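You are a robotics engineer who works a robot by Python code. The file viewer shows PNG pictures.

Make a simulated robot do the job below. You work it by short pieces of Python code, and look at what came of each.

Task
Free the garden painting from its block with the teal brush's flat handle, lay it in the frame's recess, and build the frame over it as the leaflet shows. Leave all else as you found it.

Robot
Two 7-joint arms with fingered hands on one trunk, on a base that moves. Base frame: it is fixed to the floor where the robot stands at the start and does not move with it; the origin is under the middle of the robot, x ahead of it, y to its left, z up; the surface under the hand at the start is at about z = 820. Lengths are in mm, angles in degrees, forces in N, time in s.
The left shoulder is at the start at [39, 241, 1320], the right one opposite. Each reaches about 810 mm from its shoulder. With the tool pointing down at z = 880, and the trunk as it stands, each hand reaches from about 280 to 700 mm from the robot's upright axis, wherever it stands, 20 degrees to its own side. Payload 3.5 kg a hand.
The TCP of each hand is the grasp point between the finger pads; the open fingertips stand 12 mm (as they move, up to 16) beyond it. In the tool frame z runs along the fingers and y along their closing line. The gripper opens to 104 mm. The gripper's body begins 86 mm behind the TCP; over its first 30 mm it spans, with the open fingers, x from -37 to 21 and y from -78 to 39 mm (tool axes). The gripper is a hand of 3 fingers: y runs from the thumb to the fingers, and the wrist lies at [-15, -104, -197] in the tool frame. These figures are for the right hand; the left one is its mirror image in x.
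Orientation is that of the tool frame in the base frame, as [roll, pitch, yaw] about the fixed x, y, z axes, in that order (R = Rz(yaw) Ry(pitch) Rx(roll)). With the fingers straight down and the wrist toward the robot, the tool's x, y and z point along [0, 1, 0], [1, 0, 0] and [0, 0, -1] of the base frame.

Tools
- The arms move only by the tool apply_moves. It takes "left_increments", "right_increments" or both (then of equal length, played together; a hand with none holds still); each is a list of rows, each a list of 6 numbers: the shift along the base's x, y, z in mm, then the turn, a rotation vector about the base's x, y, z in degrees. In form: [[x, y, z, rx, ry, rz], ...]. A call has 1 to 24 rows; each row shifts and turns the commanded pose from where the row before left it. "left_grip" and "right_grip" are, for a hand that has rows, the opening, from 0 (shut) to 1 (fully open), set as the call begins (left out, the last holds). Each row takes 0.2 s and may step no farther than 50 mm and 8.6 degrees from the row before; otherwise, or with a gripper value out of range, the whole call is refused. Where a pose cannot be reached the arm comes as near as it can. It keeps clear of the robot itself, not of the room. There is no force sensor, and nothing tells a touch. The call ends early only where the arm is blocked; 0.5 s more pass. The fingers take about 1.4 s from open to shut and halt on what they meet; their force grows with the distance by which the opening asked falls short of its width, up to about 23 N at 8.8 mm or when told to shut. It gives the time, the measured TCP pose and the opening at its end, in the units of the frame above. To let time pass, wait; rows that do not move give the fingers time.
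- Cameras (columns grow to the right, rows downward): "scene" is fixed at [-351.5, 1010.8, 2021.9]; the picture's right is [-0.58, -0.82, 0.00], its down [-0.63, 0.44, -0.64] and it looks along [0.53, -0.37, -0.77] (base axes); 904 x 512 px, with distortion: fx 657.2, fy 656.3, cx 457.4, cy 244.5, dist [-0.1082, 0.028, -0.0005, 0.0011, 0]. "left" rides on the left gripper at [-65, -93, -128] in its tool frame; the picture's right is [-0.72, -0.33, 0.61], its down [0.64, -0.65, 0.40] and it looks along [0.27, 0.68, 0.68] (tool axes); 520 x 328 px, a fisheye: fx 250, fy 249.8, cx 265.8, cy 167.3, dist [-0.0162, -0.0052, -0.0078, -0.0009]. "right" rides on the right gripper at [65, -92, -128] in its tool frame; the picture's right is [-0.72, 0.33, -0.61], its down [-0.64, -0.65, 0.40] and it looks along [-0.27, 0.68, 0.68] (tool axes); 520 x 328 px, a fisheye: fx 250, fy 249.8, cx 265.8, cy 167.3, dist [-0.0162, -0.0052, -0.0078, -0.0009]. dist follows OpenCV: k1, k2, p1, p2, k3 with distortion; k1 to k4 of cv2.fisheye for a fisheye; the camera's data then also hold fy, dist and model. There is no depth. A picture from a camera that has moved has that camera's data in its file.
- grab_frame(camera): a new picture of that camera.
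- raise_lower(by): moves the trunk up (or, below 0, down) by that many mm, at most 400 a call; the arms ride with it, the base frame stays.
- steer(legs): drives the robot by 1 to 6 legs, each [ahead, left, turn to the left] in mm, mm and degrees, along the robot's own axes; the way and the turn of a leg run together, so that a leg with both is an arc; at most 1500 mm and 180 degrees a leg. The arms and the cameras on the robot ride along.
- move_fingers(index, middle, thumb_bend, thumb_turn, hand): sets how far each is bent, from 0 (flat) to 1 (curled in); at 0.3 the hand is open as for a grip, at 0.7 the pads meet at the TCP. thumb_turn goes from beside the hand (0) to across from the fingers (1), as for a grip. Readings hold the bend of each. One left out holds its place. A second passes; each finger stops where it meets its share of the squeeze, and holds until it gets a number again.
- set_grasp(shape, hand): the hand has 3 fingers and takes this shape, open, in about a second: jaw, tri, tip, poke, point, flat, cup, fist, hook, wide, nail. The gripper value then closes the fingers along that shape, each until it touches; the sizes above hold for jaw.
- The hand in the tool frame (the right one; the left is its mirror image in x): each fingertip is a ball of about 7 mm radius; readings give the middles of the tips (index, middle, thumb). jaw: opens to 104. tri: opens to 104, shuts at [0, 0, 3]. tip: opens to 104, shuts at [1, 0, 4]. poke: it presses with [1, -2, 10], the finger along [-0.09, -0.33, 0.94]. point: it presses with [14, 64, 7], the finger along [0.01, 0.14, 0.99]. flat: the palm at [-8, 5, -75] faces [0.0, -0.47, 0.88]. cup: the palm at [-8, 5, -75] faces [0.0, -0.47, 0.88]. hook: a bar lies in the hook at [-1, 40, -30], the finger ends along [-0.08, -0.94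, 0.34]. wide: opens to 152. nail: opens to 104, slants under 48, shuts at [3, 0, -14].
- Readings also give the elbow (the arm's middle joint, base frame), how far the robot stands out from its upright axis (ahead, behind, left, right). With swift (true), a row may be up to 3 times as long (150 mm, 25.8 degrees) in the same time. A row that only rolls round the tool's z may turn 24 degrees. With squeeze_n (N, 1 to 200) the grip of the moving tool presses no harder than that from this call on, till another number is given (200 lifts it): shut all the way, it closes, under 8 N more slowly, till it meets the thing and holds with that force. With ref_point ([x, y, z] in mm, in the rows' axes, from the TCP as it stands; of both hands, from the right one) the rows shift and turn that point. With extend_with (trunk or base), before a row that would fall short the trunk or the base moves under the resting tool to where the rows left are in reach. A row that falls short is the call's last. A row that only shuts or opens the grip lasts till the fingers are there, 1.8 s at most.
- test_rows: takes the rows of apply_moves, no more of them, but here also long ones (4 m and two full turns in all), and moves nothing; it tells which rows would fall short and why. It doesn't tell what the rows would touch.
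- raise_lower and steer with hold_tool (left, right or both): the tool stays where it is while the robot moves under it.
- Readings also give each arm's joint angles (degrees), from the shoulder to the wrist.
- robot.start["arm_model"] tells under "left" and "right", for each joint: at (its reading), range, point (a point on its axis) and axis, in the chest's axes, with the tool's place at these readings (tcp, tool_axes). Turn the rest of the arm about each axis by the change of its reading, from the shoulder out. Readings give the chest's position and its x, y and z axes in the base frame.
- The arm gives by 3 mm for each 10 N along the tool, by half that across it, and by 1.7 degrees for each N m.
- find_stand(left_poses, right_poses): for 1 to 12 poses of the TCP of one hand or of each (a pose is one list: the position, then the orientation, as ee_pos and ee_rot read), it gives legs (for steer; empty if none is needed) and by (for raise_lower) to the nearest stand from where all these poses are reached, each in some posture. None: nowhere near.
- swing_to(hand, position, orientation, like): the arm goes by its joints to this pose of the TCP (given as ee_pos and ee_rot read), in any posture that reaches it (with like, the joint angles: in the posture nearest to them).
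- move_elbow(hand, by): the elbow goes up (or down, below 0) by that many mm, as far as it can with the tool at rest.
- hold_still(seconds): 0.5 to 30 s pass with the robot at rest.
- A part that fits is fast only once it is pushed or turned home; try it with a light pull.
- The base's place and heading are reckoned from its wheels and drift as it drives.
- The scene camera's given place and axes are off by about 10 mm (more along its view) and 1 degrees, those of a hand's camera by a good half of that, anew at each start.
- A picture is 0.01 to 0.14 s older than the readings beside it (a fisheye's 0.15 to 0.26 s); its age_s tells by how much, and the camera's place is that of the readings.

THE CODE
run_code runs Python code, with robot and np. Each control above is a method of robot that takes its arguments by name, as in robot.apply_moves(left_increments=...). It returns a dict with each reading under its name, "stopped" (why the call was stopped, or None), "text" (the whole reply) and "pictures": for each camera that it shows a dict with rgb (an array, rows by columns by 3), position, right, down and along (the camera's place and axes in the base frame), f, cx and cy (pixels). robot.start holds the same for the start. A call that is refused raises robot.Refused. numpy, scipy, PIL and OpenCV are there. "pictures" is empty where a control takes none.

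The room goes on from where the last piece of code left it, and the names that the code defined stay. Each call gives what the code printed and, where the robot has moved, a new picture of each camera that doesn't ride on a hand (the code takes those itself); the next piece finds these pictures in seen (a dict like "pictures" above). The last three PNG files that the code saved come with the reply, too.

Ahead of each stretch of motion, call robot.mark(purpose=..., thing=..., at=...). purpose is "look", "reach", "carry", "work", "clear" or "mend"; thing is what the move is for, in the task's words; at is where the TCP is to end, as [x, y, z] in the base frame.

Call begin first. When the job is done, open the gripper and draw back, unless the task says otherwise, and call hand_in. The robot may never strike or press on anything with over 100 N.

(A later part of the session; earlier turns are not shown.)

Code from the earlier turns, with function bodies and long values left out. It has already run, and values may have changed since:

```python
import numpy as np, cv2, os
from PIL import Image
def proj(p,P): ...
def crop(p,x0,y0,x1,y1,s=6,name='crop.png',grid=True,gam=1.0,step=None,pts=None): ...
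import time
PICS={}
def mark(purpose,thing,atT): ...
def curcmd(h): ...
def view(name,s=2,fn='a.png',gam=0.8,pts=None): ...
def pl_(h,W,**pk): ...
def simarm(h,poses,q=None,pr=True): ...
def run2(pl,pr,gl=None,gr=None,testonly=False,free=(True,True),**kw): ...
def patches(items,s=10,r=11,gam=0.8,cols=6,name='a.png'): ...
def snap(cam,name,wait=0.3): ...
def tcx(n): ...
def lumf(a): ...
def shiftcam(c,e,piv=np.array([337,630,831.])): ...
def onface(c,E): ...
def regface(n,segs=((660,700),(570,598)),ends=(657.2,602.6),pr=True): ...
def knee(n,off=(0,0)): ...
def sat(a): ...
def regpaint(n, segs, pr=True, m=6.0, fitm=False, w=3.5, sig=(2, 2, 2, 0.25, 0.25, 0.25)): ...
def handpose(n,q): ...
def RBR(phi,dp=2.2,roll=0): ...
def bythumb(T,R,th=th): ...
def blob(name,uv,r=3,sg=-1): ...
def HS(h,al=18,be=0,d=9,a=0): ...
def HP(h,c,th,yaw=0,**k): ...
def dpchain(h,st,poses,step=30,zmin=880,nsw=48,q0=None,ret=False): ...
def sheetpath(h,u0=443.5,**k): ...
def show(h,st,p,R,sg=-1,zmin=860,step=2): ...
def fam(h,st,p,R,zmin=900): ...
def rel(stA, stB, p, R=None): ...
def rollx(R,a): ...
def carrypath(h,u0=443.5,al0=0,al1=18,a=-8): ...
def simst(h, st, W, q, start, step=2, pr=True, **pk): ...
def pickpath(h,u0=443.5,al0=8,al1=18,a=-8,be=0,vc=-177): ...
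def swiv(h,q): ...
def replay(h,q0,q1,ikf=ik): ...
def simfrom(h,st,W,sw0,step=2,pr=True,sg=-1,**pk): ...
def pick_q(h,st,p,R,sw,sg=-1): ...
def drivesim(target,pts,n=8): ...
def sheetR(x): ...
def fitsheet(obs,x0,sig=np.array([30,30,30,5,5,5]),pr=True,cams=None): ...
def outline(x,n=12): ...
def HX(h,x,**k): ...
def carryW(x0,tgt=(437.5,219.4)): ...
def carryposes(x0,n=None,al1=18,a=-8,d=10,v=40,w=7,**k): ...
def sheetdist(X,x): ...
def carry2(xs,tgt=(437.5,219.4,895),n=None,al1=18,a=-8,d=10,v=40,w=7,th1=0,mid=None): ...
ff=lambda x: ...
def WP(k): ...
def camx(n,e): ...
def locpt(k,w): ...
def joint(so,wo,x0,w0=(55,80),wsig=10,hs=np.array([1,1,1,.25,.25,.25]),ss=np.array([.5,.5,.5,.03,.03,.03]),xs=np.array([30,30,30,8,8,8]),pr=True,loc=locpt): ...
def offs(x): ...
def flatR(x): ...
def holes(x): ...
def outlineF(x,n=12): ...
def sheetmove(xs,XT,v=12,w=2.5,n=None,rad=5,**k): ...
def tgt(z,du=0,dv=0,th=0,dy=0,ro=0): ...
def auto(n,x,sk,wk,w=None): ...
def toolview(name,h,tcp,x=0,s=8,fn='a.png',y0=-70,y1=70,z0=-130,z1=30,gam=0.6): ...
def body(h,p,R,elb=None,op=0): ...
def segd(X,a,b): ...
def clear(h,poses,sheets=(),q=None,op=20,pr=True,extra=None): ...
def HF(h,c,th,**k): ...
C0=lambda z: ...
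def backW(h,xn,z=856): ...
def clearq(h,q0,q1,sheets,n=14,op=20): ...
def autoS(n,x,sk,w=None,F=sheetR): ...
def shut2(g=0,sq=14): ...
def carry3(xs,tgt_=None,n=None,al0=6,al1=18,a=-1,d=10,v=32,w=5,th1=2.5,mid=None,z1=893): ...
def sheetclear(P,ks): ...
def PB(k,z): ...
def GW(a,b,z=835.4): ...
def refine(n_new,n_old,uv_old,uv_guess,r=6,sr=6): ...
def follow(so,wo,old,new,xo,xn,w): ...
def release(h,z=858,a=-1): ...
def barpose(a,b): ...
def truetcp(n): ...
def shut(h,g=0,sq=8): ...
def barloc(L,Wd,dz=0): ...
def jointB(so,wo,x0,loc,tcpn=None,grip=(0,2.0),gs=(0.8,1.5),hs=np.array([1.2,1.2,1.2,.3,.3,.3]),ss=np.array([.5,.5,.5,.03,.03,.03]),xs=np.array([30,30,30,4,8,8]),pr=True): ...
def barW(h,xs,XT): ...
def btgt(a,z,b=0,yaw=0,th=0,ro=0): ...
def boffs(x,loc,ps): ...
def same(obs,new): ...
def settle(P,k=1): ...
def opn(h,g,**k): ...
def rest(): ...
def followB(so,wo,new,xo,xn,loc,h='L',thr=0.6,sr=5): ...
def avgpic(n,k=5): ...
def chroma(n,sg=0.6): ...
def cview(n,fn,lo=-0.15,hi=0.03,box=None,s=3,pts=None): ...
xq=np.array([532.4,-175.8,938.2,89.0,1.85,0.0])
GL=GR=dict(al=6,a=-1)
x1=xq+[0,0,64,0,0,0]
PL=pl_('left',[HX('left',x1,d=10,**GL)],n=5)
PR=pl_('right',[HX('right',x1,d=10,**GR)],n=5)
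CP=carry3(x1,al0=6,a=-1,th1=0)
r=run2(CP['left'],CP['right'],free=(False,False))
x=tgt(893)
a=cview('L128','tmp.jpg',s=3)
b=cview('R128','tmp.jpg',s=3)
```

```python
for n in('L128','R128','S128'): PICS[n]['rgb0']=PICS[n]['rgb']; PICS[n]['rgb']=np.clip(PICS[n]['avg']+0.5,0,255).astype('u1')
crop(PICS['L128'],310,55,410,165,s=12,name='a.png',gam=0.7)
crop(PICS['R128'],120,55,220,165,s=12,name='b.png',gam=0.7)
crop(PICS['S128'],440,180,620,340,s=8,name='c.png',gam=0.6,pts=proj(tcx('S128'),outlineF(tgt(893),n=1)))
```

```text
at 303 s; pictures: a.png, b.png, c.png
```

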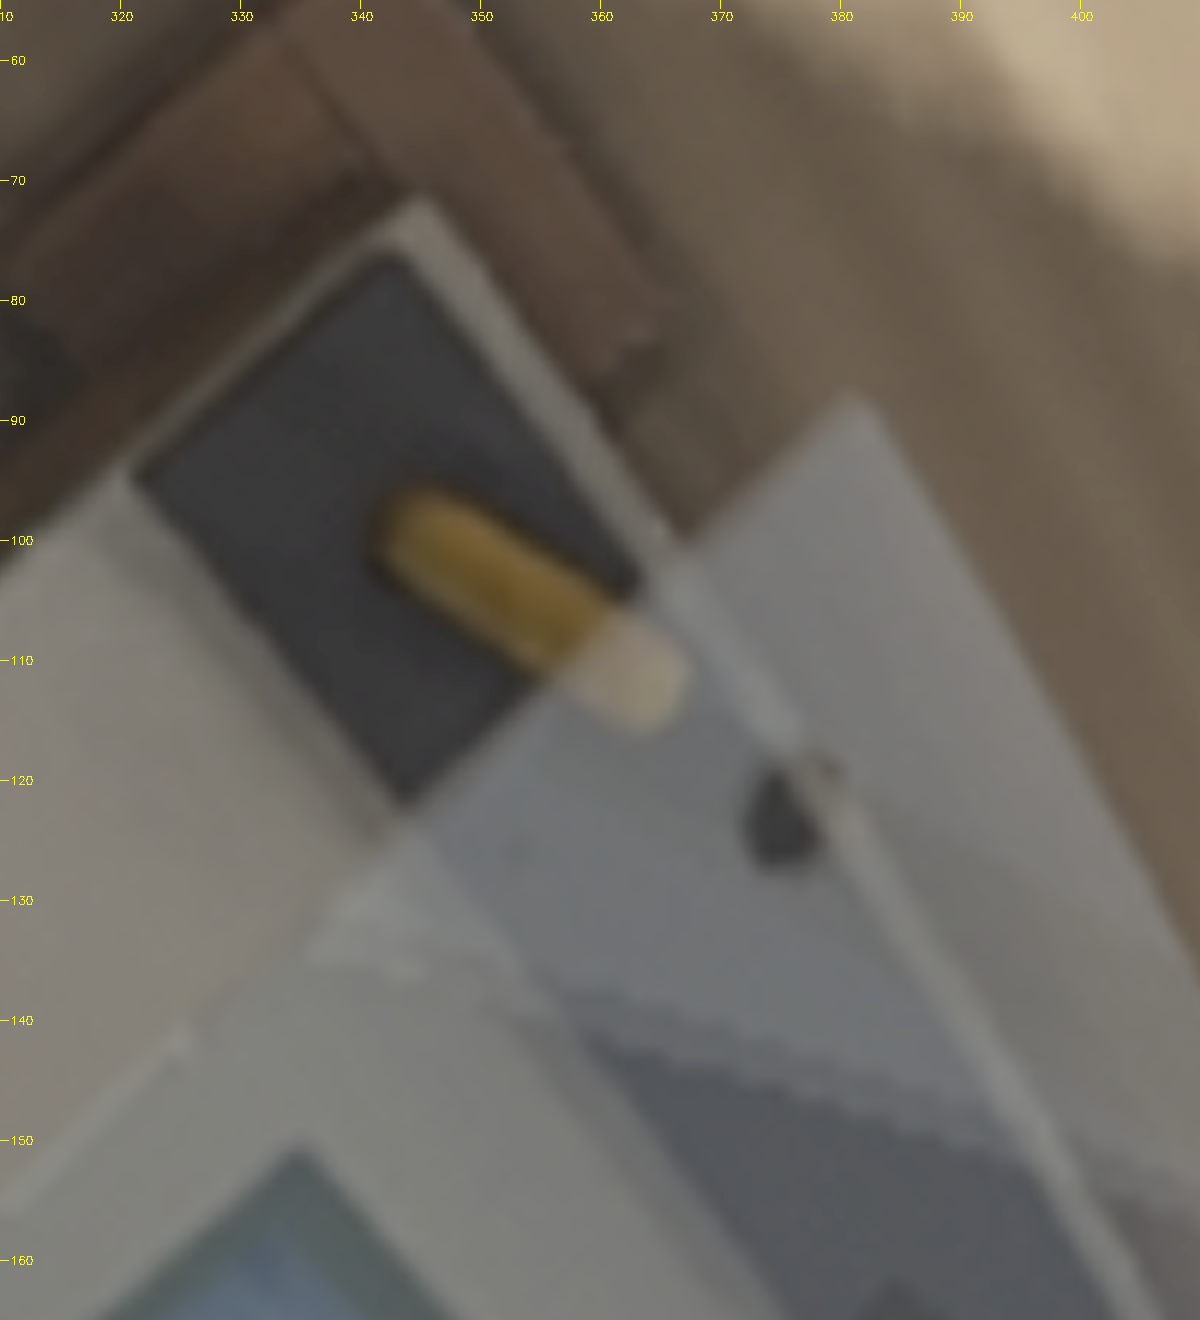

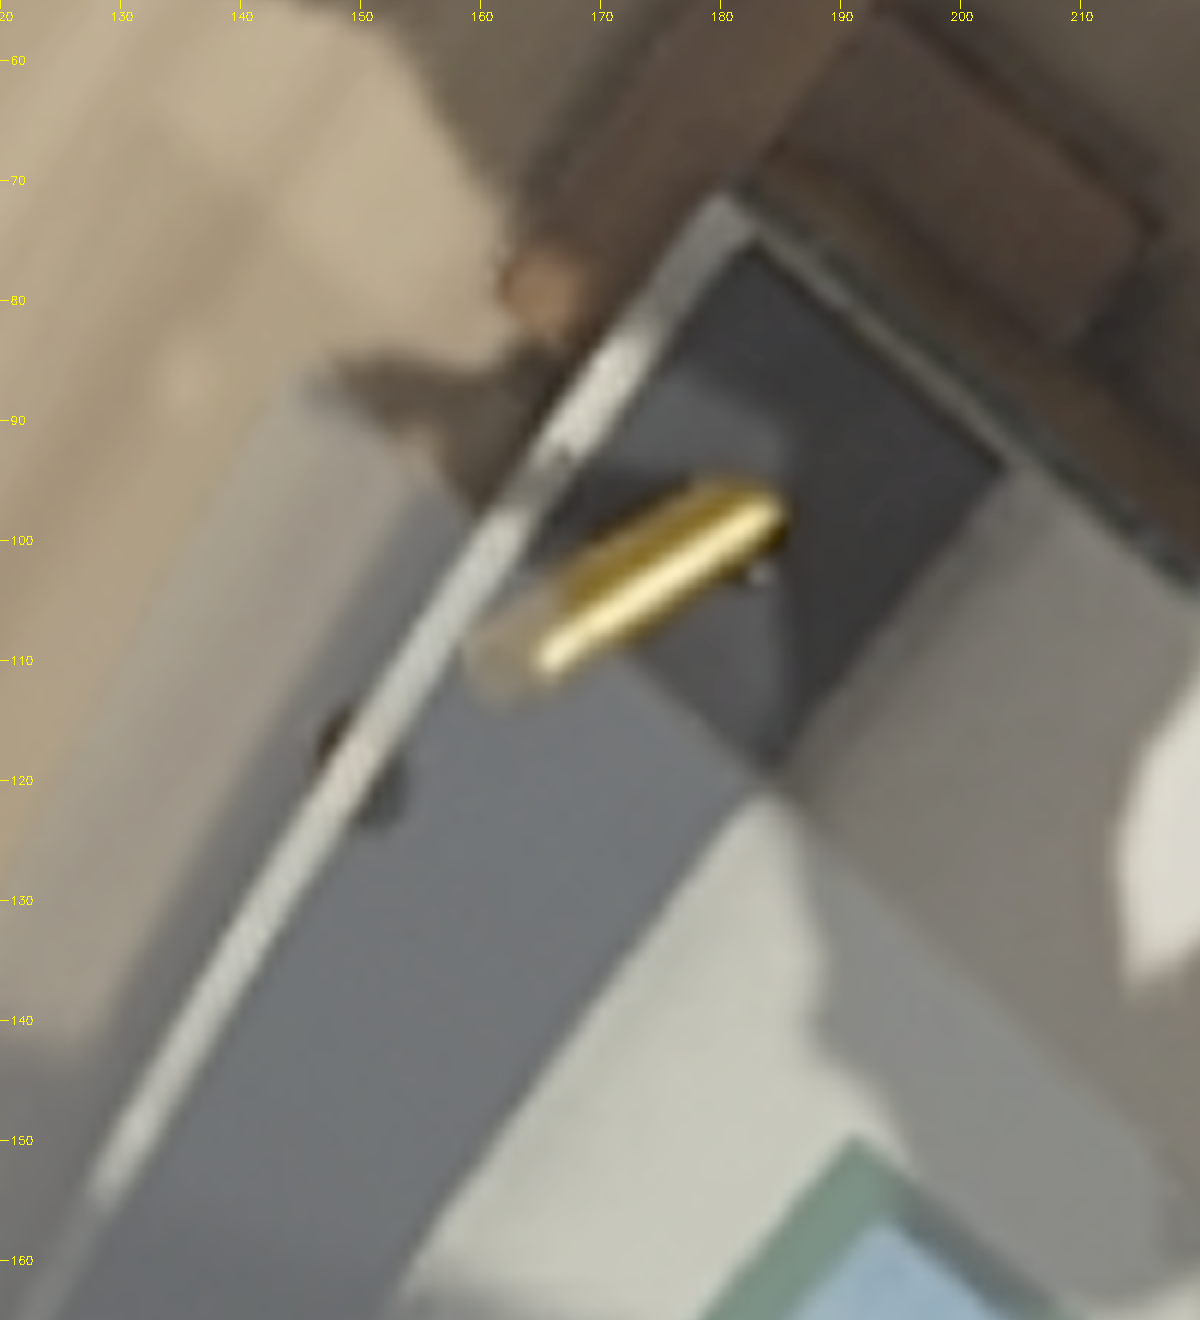

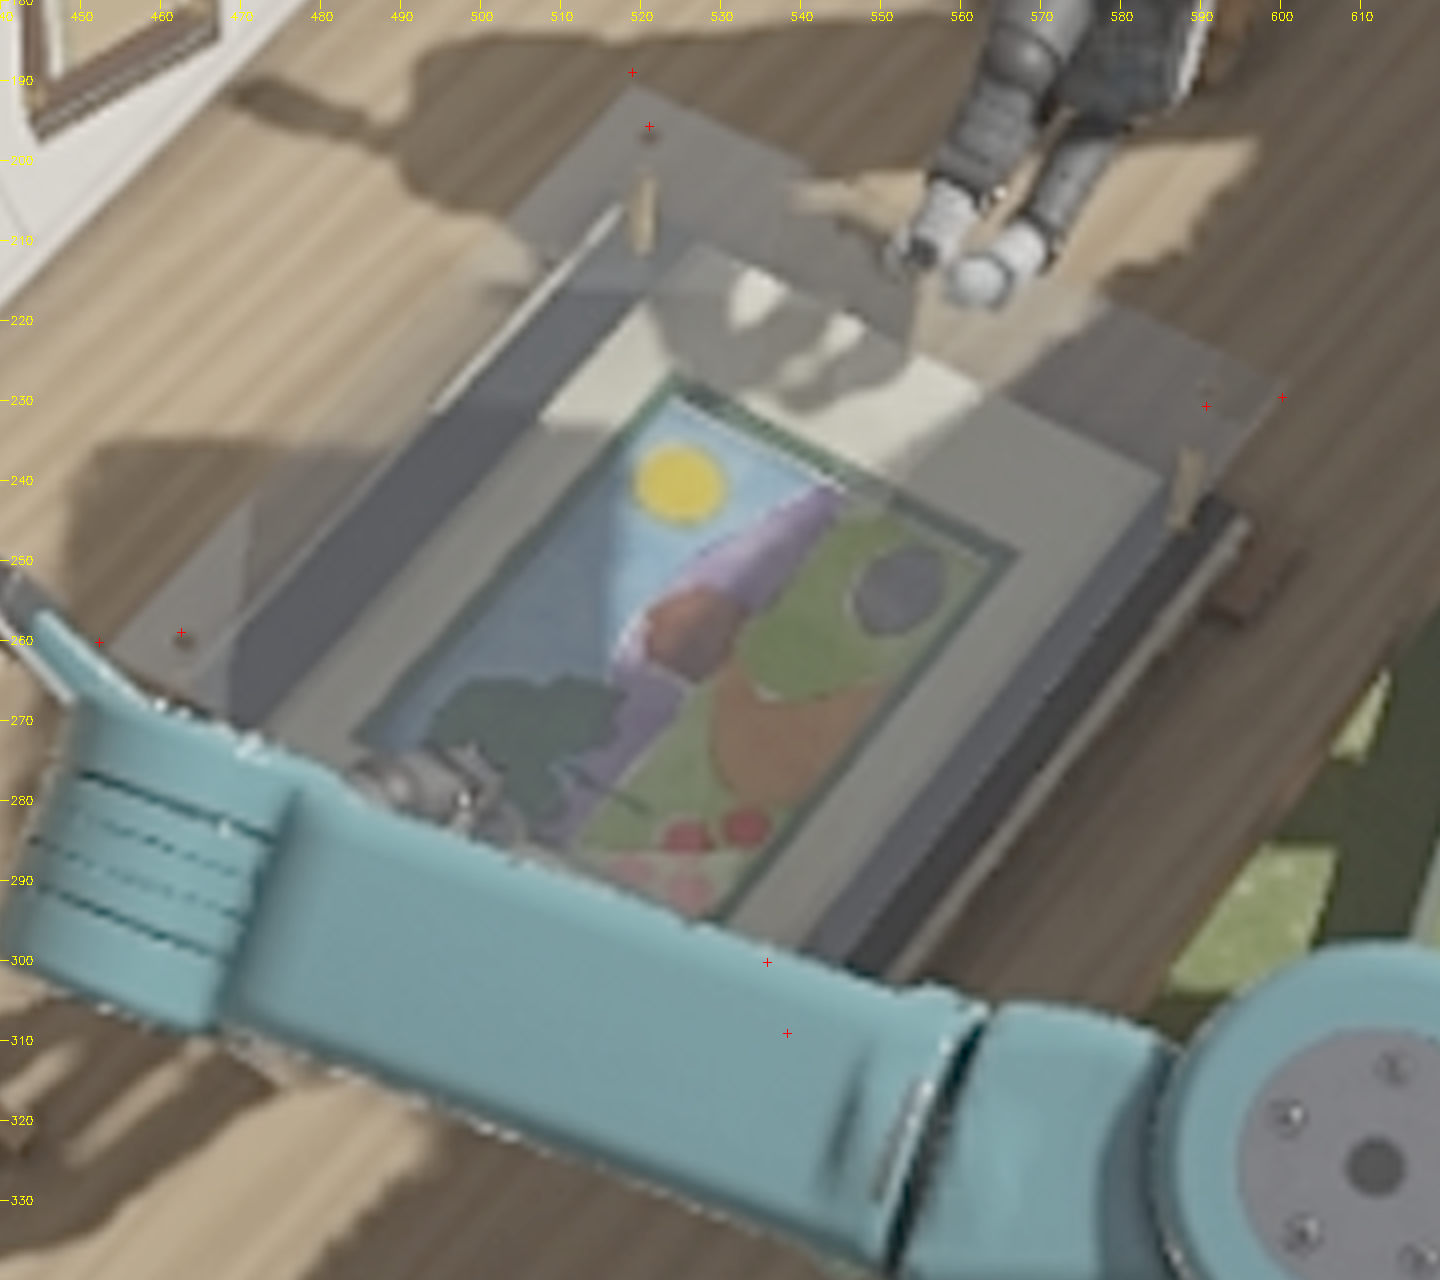

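```python
so=[('L128','TL',(381.3,86.7)),('L128','hTL',(376.3,122.5)),('R128','TR',(144.2,85.0)),('R128','hTR',(150.1,119.2)),
    ('S128','TR',(519.1,190.2)),('S128','hTR',(521.1,196.8)),('S128','hTL',(462.9,260.1)),('S128','hBR',(591,228.6)),('S128','BR',(600.4,227.1))]
wo=[('L128','pFLt',(363,111.3)),('L128',PB('pFLb',840.4),(345,99.3)),('L128','cwTL',(334.8,150)),('L128','cTL',(345.2,71)),
    ('R128','pFRt',(162.7,109.7)),('R128',PB('pFRb',840.4),(181.5,99)),('R128','cwTR',(191.2,149.4)),('R128','cTR',(180,70.5)),
    ('S128','pFRt',(520.7,202.3)),('S128','pNRt',(589.2,236.6)),('S128','cwTR',(524,226.3)),('S128','cwBR',(567.6,248.7)),('S128','cwTL',(483.7,272.6))]
out=joint(so,wo,tgt(893)); print(out)
```

```text
x [437.23 218.87 895.45  -3.03   0.13   0.32] sd [0.24 0.37 0.68 0.33 0.14 0.31] w [55. 80.]
{'L128': [0.74, 1.05, -0.38, 0.12, -0.05, -0.05], 'R128': [-0.22, 0.91, -0.42, 0.0, -0.09, 0.06], 'S128': [0.01, -0.11, -0.07, -0.01, -0.0, -0.0]}
[('L128', 'pFLt', [0.7, 0.4]), ('R128', 'pFRt', [-0.4, 1.0]), ('R128', (np.float64(531.255576473614), np.float64(100.12350317923205), np.float64(840.4)), [-0.0, -1.1])]
(array([437.22906692, 218.86521936, 895.45175763,  -3.02769189,   0.12584369,   0.31770878]), array([55., 80.]))
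at 303 s; pictures: none, as the robot has not moved
```

```python
xs,wg=out; offs(xs)
it=auto('L128',xs,['TR','hTR','BL','hBL','hBR'],['pFRt',PB('pFRb',840.4),'pNRt',PB('pNRb',840.4),'cwTR','cwBR','pNLt'])+auto('R128',xs,['TL','hTL','BR','hBR','hBL'],['pFLt',PB('pFLb',840.4),'pNLt',PB('pNLb',840.4),'cwTL','cwBL','pNRt'])
it=[(n,k if isinstance(k,str) else 'base',uv) for n,k,uv in it]
print([(n,k,tuple(map(float,uv))) for n,k,uv in it])
patches([i for i in it if i[2][1]<326],s=12,r=12,cols=6,gam=0.7)
```

```text
hTL [-0.9 -0.1 18.4]  hTR [ 0.1 -0.1 17.1]  hBL [-0.6 -0.9 28.4]  hBR [ 0.3 -0.9 27.1]  
[('L128', 'TR', (453.4, 244.7)), ('L128', 'hTR', (443.9, 249.1)), ('L128', 'BL', (164.8, 285.5)), ('L128', 'hBL', (190.1, 284.9)), ('L128', 'hBR', (335.6, 329.6)), ('L128', 'pFRt', (437.4, 240.5)), ('L128', 'base', (425.6, 225.3)), ('L128', 'pNRt', (330.2, 314.8)), ('L128', 'base', (324.5, 297.8)), ('L128', 'cwTR', (399.7, 229.8)), ('L128', 'cwBR', (329.8, 280.2)), ('L128', 'pNLt', (191.7, 258.9)), ('R128', 'TL', (76.3, 246.2)), ('R128', 'hTL', (85.8, 250.2)), ('R128', 'BR', (364.3, 279.5)), ('R128', 'hBR', (338.7, 279.4)), ('R128', 'hBL', (195.4, 329.3)), ('R128', 'pFLt', (92.0, 240.5)), ('R128', 'base', (103.6, 225.2)), ('R128', 'pNLt', (199.7, 313.5)), ('R128', 'base', (205.2, 296.5)), ('R128', 'cwTL', (129.2, 229.5)), ('R128', 'cwBL', (199.3, 279.0)), ('R128', 'pNRt', (336.1, 255.9))]
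at 303 s; pictures: a.png
```

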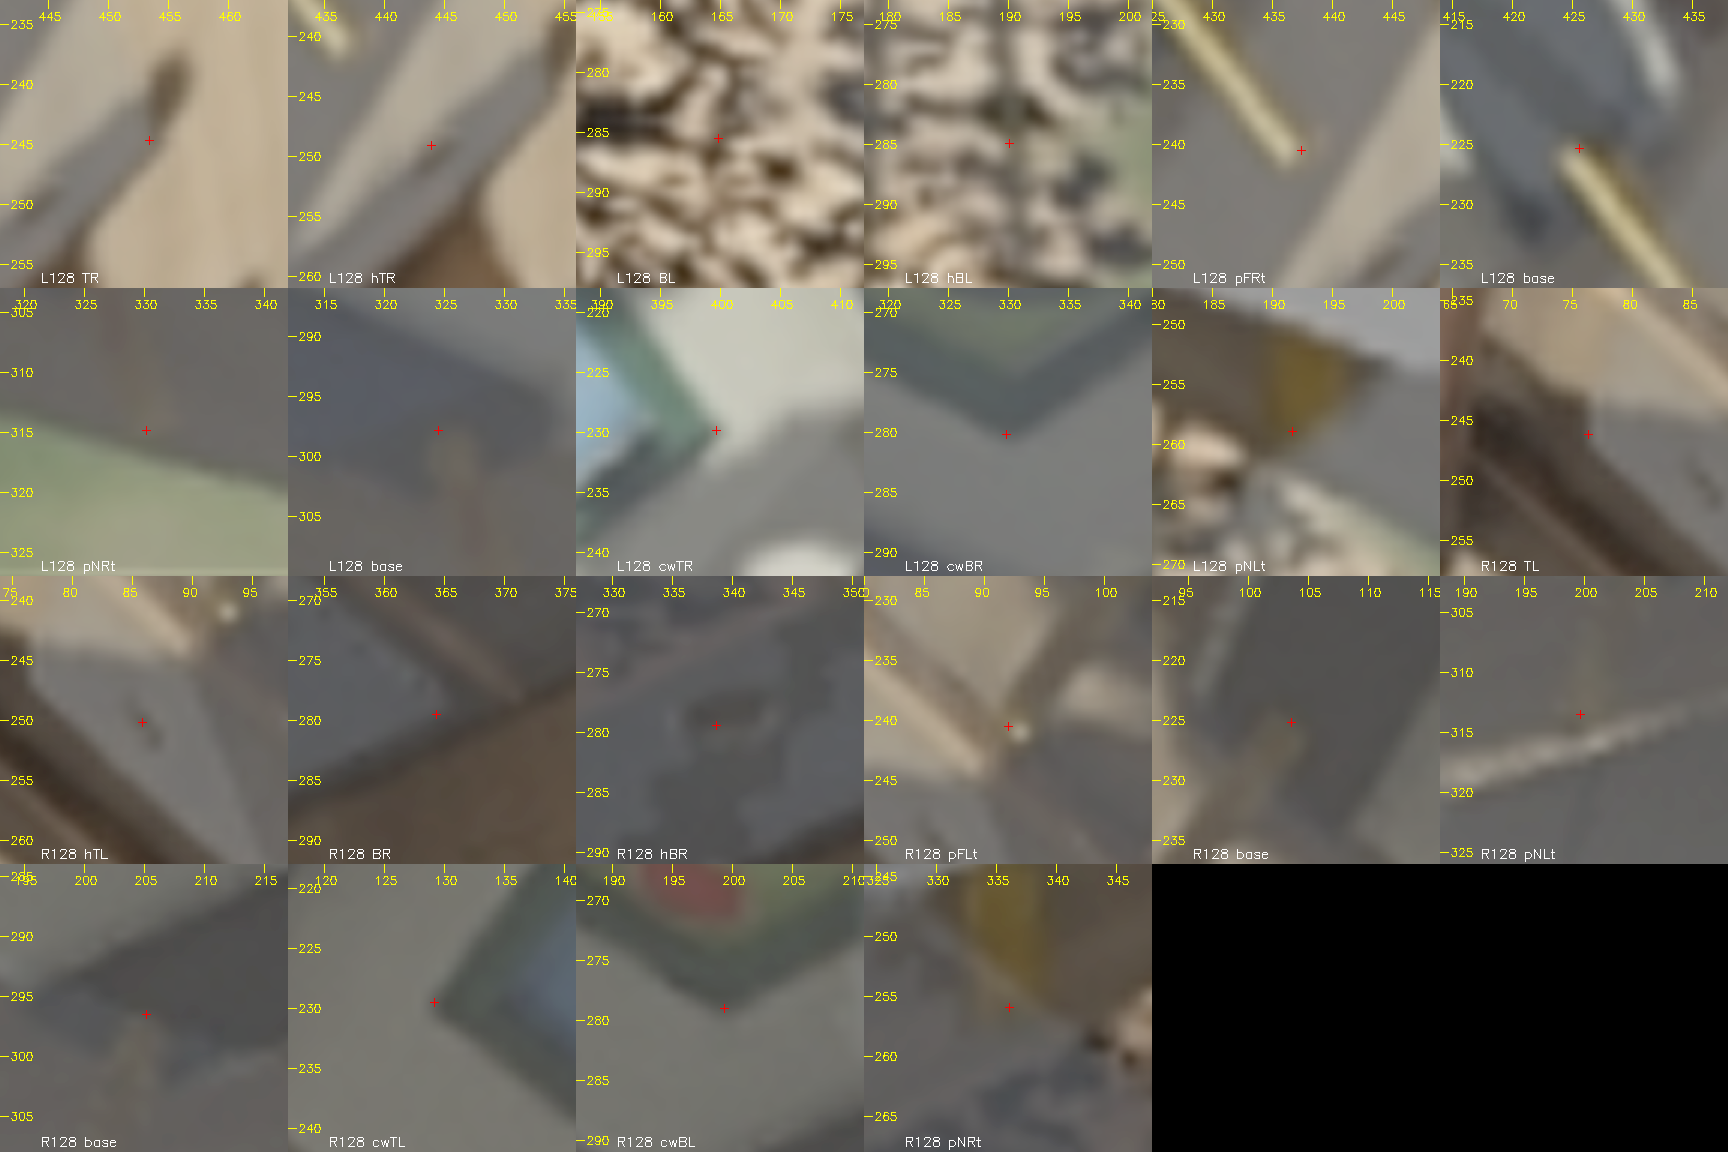

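```python
so+=[('L128','TR',(453.6,245.3)),('R128','hTL',(86.6,251.0)),('R128','hBR',(339.2,279.0)),('R128','BR',(365.5,279.6))]
wo+=[('L128','cwTR',(399.2,230.1)),('L128','cwBR',(329.9,280.4)),('R128','cwTL',(128.6,229.9)),('R128','cwBL',(199.3,279.6))]
xs,wg=joint(so,wo,tgt(893)); offs(xs)
M=sheetmove(xs,[tgt(879)])
print(len(M['left']),[ (M[h][-1][0]-curcmd(h)[0]).round(1) for h in M])
r=run2(M['left'],M['right'],free=(False,False)); rest()
for c,n in(('left','L129'),('right','R129'),('scene','S129')): snap(c,n); avgpic(n,4); PICS[n]['rgb']=np.clip(PICS[n]['avg']+0.5,0,255).astype('u1')
so2,wo2=follow(so,wo,'128','129',xs,tgt(879),wg)
xs2,wg=joint(so2,wo2,tgt(879)); offs(xs2)
patches([(o[0],o[1] if isinstance(o[1],str) else 'base',o[2]) for o in so2+wo2],s=11,r=11,cols=8,gam=0.7)
```

```text
x [437.09 218.71 895.36  -2.94   0.14   0.22] sd [0.22 0.27 0.42 0.2  0.09 0.17] w [55. 80.]
{'L128': [0.67, 1.34, -0.11, 0.04, -0.09, 0.01], 'R128': [-0.53, 1.32, -0.18, -0.11, -0.13, -0.05], 'S128': [0.03, -0.12, -0.07, -0.01, -0.0, -0.0]}
[('R128', 'hTL', [-0.7, -0.2]), ('L128', 'pFLt', [0.8, 0.3]), ('R128', 'pFRt', [-0.4, 1.0]), ('R128', (np.float64(531.255576473614), np.float64(100.12350317923205), np.float64(840.4)), [-0.0, -1.0])]
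hTL [-1.1 -0.2 18.3]  hTR [-0.  -0.2 17.4]  hBL [-0.8 -1.  27.9]  hBR [ 0.2 -1.  27. ]  
2 [array([  1.1,   0.6, -16.8]), array([ -0. ,   0.6, -15.9])]
left t 303.8 [437.1 344.8 875. ] z [ 0.013 -0.951 -0.309] y [ 0.049  0.309 -0.95 ] w 0.0 elb [ 149.  428. 1081.] q [31, 51, -19, 62, 89, -89, 77]
right t 303.8 [436.9  95.2 876.2] z [ 0.022  0.95  -0.312] y [ 0.049 -0.312 -0.949] w 0.1 elb [ 214. -252. 1000.] q [39, -1, -46, 79, 45, -75, 136]
   err [array([-0. , -1.1, -0.6]), array([ 1. , -0.3, -1.1])]
L129 frame diff 5.56
R129 frame diff 1.46
S129 frame diff 0.8
lost S129 hTL [462.4 263.3] 0.41
lost S129 hBR [589.5 234.9] 0.36
lost R129 hBR [340.2 280.7] 0.59
lost L129 pFLt [371.3 119.6] 0.23
x [436.88 220.56 879.58   0.53  -0.12  -0.56] sd [0.38 0.45 1.06 0.37 0.22 0.52] w [55. 80.]
{'L129': [0.75, 1.01, 0.21, 0.19, -0.05, -0.01], 'R129': [-0.76, 0.45, 0.06, 0.03, -0.2, 0.02], 'S129': [-0.02, 0.09, -0.16, 0.0, -0.0, -0.0]}
[('L129', 'TL', [2.0, 0.7]), ('L129', 'hTL', [-1.9, -2.0]), ('S129', 'TR', [0.4, -1.8]), ('S129', 'hTR', [0.2, -0.9]), ('S129', 'BR', [1.1, 0.5]), ('L129', 'TR', [0.1, -2.5]), ('R129', 'hTL', [3.2, 3.5]), ('R129', 'BR', [-0.7, 0.2]), ('R129', 'pFRt', [-1.3, 1.5]), ('R129', 'cwTR', [4.3, -3.7]), ('R129', 'cTR', [0.8, -0.1]), ('S129', 'pFRt', [-0.2, -0.8]), ('S129', 'cwTR', [-4.2, 3.8]), ('S129', 'cwTL', [-2.4, 1.6]), ('L129', 'cwTR', [0.4, 0.7]), ('R129', 'cwBL', [-1.3, 0.0])]
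hTL [-0.6  1.2  6.6]  hTR [-0.6  1.2  8.9]  hBL [-0.6  1.2  4.8]  hBR [-0.6  1.2  7.2]
at 304 s; pictures: scene, a.png
```

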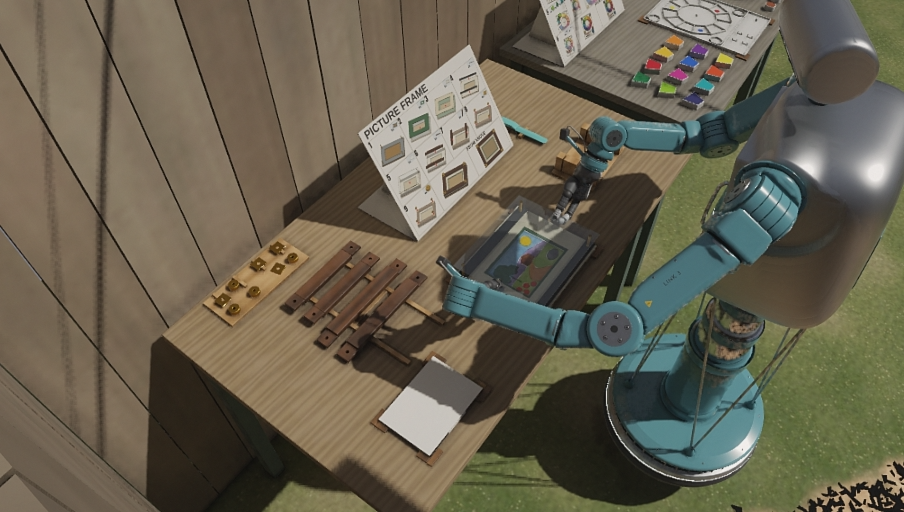

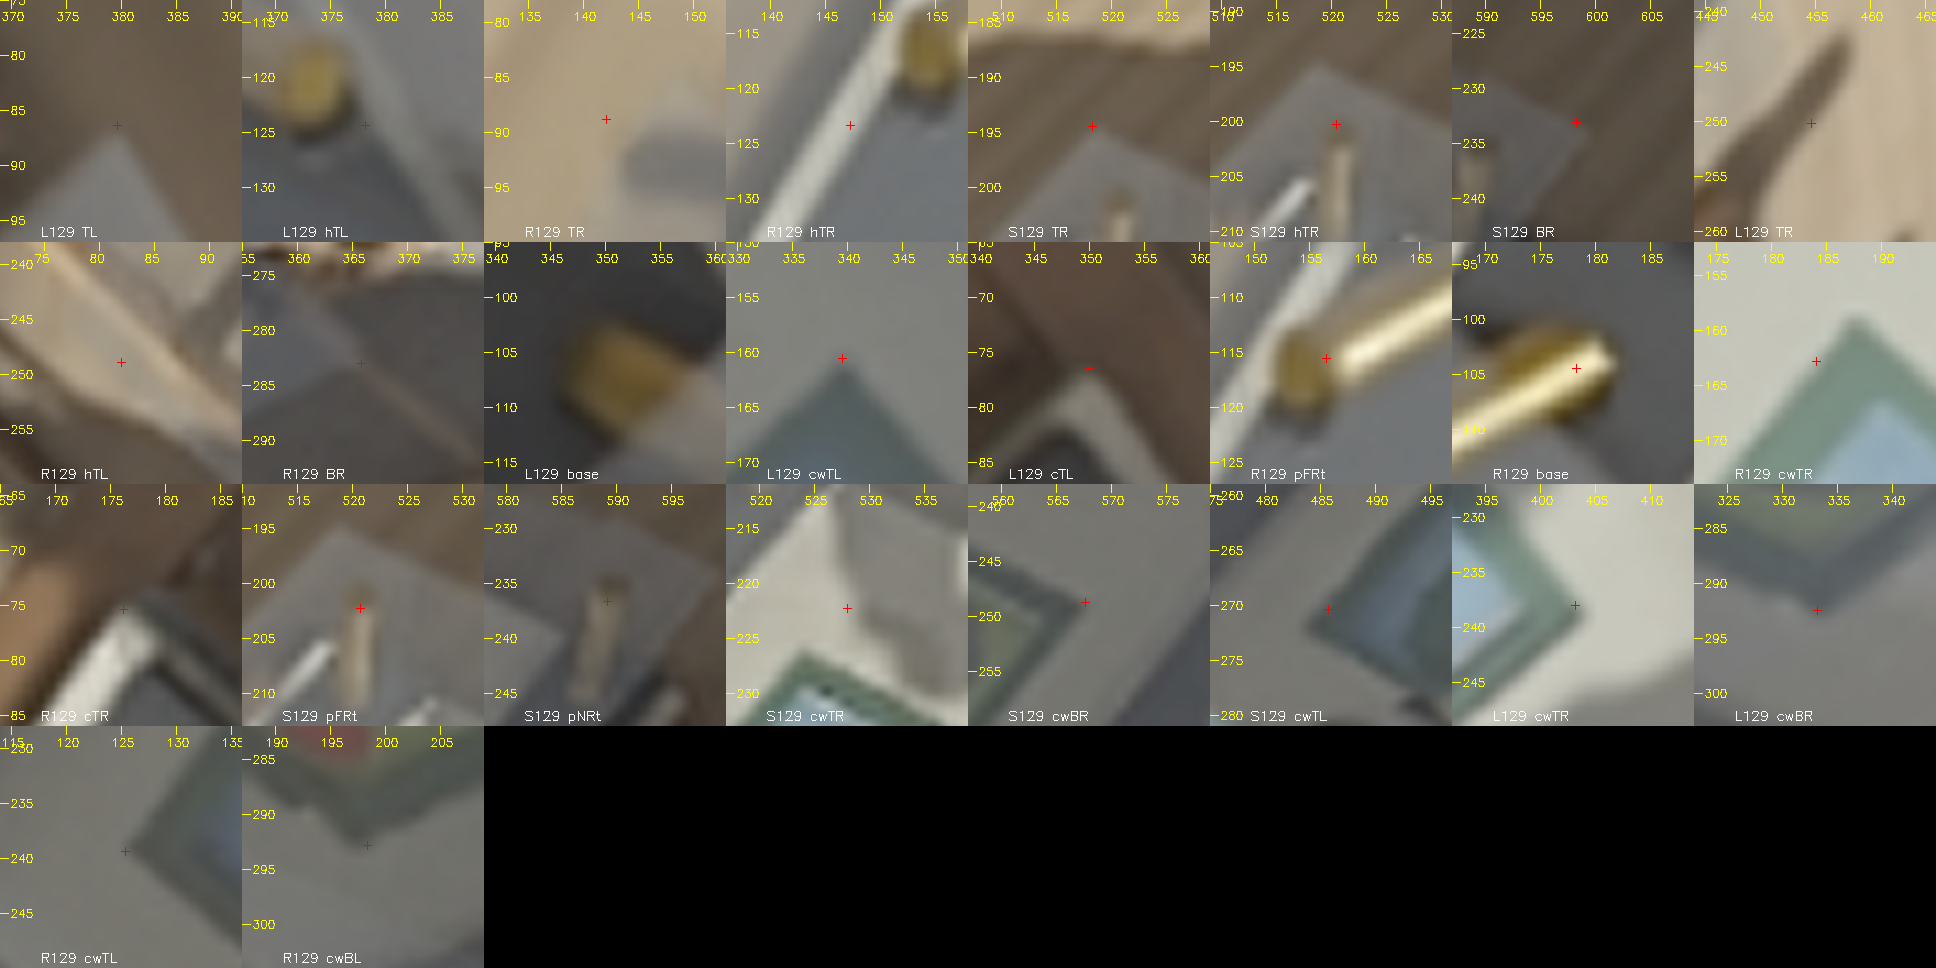

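```python
a=crop(PICS['L129'],340,72,400,137,s=15,name='tmp.jpg',gam=0.7,step=5)
b=crop(PICS['R129'],130,70,190,135,s=15,name='tmp.jpg',gam=0.7,step=5)
Image.fromarray(np.hstack([a,b])).save('a.png')
def enh(n,box,s=15,lo=2,hi=98,pts=None,step=5):
    I=PICS[n].get('avg'); I=PICS[n]['rgb'].astype('f4') if I is None else I
    x0,y0,x1,y1=box; P=I[max(y0,0):y1,max(x0,0):x1]; l,h=np.percentile(P,[lo,hi])
    J=np.clip((I-l)/(h-l),0,1)**0.8*255
    return crop(J.astype('u1'),*box,s=s,name='tmp.jpg',step=step,pts=pts)
a=enh('S129',(508,188,538,218),s=20); b=enh('S129',(577,222,607,252),s=20); c=enh('S129',(448,252,478,282),s=20)
Image.fromarray(np.hstack([a,b,c])).save('b.png')
a=enh('L129',(160,245,220,305),s=15); b=enh('R129',(315,240,375,300),s=15)
Image.fromarray(np.hstack([a,b])).save('c.png')
```

```text
at 304 s; pictures: a.png, b.png, c.png
```

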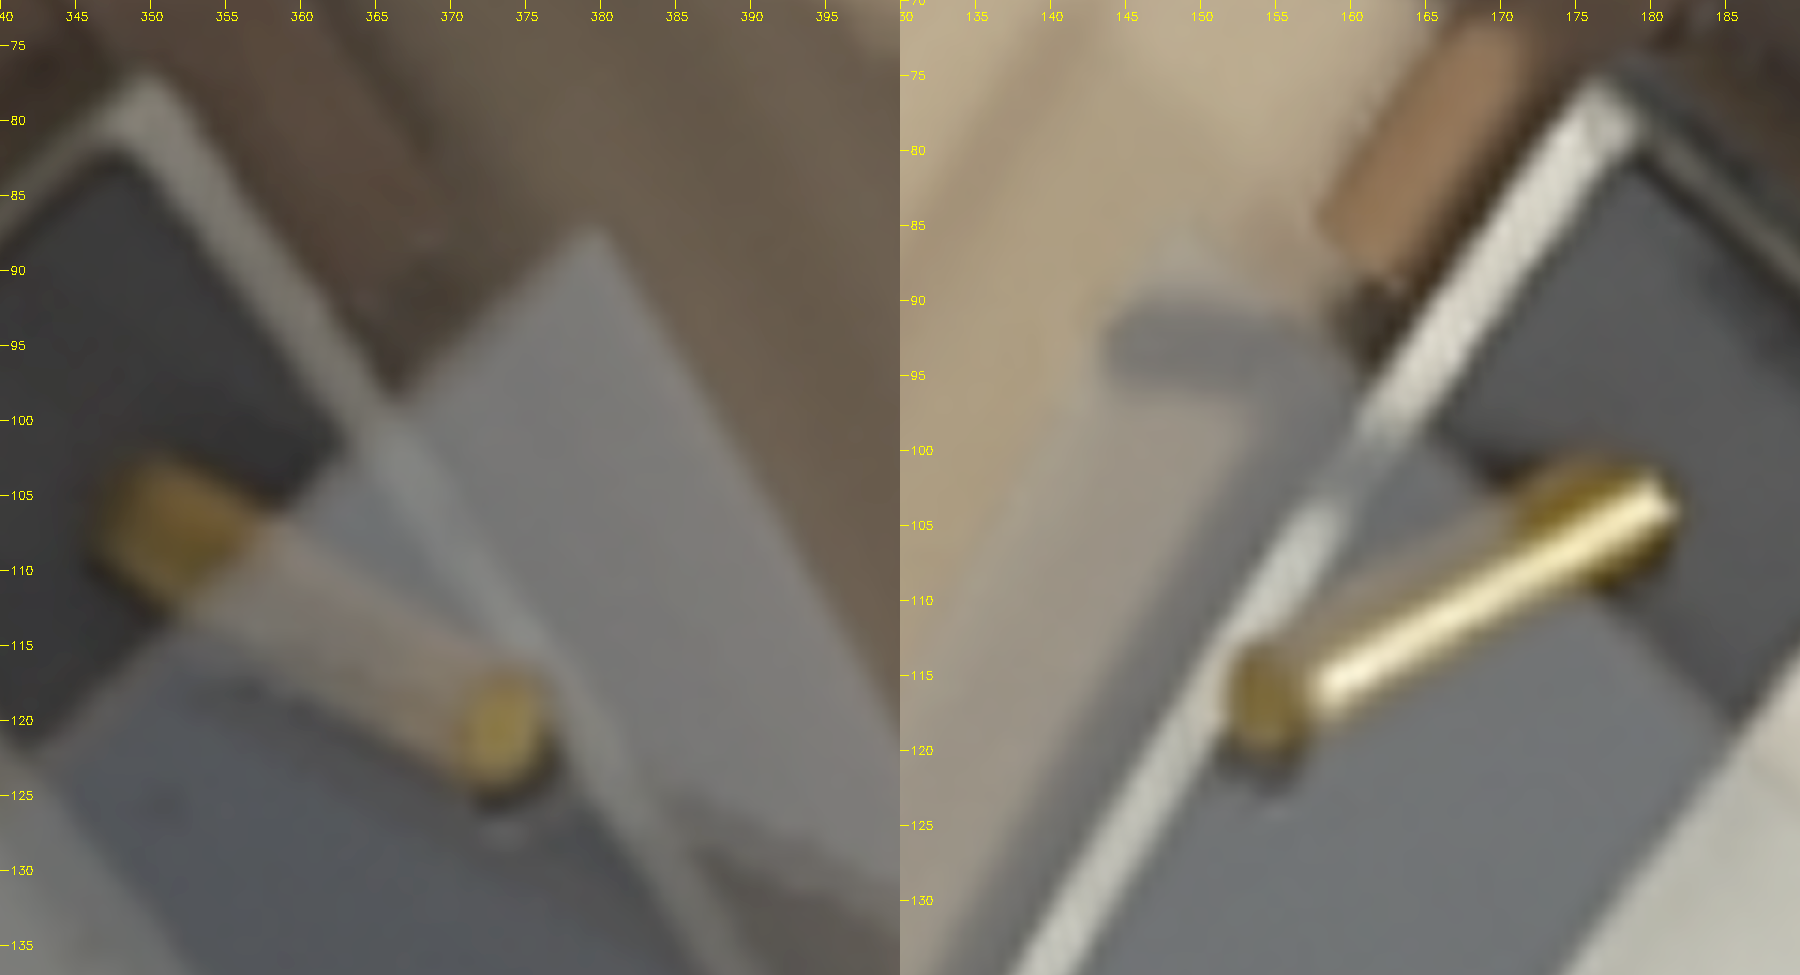

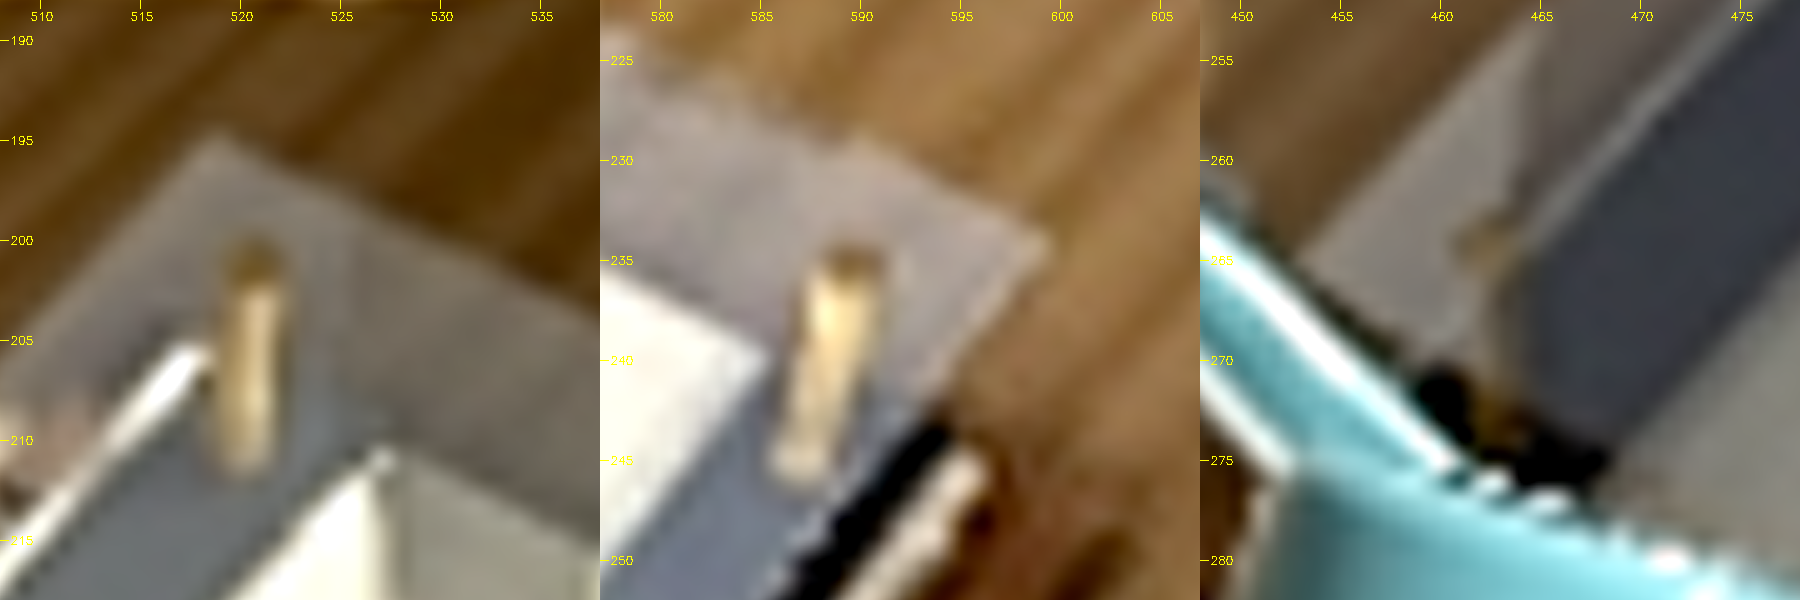

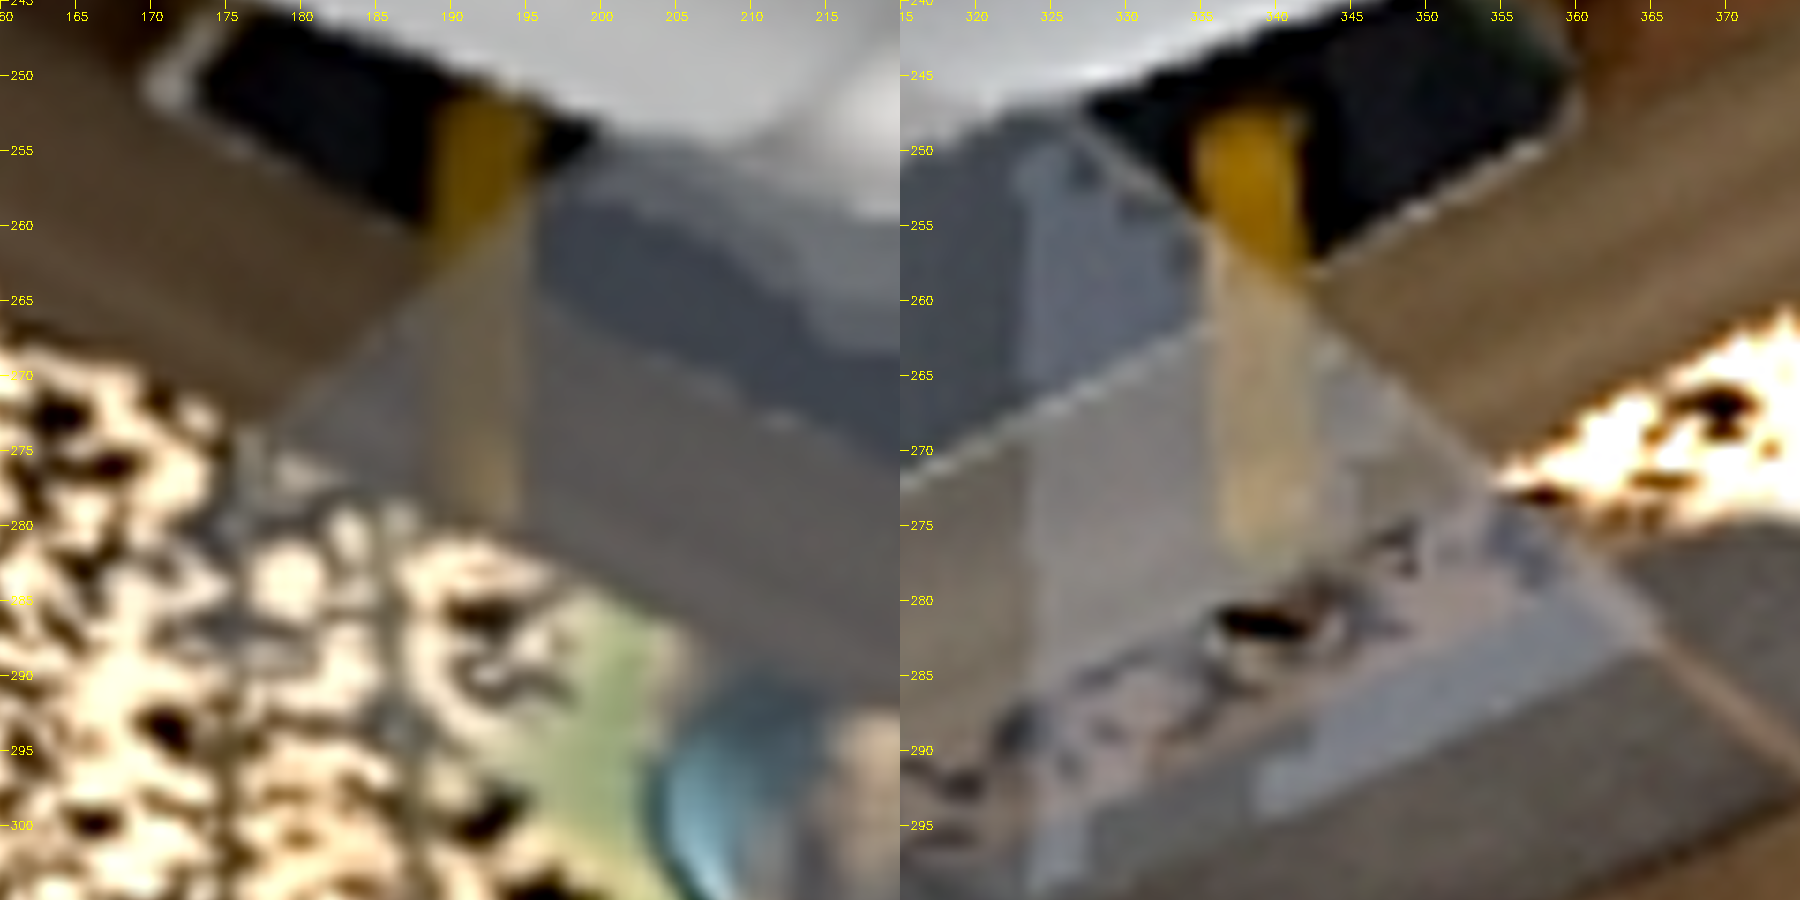

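```python
so2=[('L129','TL',(379.6,85.9)),('L129','hTL',(374.0,121.3)),('R129','TR',(148.3,84.5)),('R129','hTR',(154.2,117.7)),('R129','hBR',(339.7,281.7)),('R129','BR',(366.3,283)),
     ('S129','TR',(518.7,194.5)),('S129','hTR',(520.7,201.3)),('S129','BR',(599.7,234.2)),('S129','hBR',(589.6,235.3)),('S129','hTL',(462.3,264.2))]
wo2=[('L129','pFLt',(372.5,120.2)),('L129',PB('pFLb',840.4),(350.3,107)),('L129','cTL',(350,76.3)),('L129','cwTL',(340,161)),('L129','cwTR',(404.1,238.8)),('L129','cwBR',(333.2,292.8)),('L129','pNLt',(191.7,278.7)),
     ('R129','pFRt',(155.2,116.3)),('R129',PB('pFRb',840.4),(176.8,105.3)),('R129','cTR',(176.6,74.3)),('R129','cwTR',(187.7,158.3)),('R129','pNRt',(339.6,275.8)),('R129',PB('pNRb',840.4),(337.8,248.5)),('R129','cwTL',(125.2,239.4)),('R129','cwBL',(197.6,293.2))]+[('S129',)+o[1:] for o in wo if o[0]=='S128']
xs2,wg=joint(so2,wo2,tgt(879)); offs(xs2)
print(auto('L129',xs2,['BL','hBL','TR','hTR'],['pFRt']),auto('R129',xs2,['TL','hTL'],['pFLt']))
it=auto('L129',xs2,['TR','hTR','BL','hBL'],[])+auto('R129',xs2,['TL','hTL'],[])
ims=[enh(n,(int(uv[0])-14,int(uv[1])-14,int(uv[0])+14,int(uv[1])+14),s=18,pts=[uv]) for n,k,uv in it]
Image.fromarray(np.vstack([np.hstack(ims[:3]),np.hstack(ims[3:])])).save('a.png')
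```

```text
x [437.23 219.76 876.9   -1.23  -0.35  -0.07] sd [0.25 0.32 0.49 0.24 0.13 0.29] w [55. 80.]
{'L129': [0.62, 1.03, -0.47, 0.1, 0.09, -0.06], 'R129': [-0.02, 1.21, 0.3, -0.07, -0.09, -0.04], 'S129': [0.01, -0.11, -0.02, -0.01, -0.0, -0.0]}
[('L129', 'TL', [-0.4, 0.6]), ('R129', 'hTR', [-0.7, 0.6]), ('R129', 'BR', [-0.7, -0.5]), ('L129', 'cTL', [0.4, 0.7]), ('R129', (np.float64(531.255576473614), np.float64(100.12350317923205), np.float64(840.4)), [0.5, -1.5]), ('R129', 'cwBL', [-0.6, -0.3])]
hTL [0.2 0.1 2. ]  hTR [-0.8  0.1  2.3]  hBL [0.2 0.8 6.1]  hBR [-0.7  0.8  6.4]  
[('L129', 'BL', (np.float64(164.9), np.float64(284.6))), ('L129', 'hBL', (np.float64(190.3), np.float64(284.0))), ('L129', 'TR', (np.float64(452.3), np.float64(244.8))), ('L129', 'hTR', (np.float64(442.8), np.float64(249.2))), ('L129', 'pFRt', (np.float64(442.3), np.float64(247.7)))] [('R129', 'TL', (np.float64(77.2), np.float64(245.2))), ('R129', 'hTL', (np.float64(86.6), np.float64(249.5))), ('R129', 'pFLt', (np.float64(87.5), np.float64(248.5)))]
at 304 s; pictures: a.png
```

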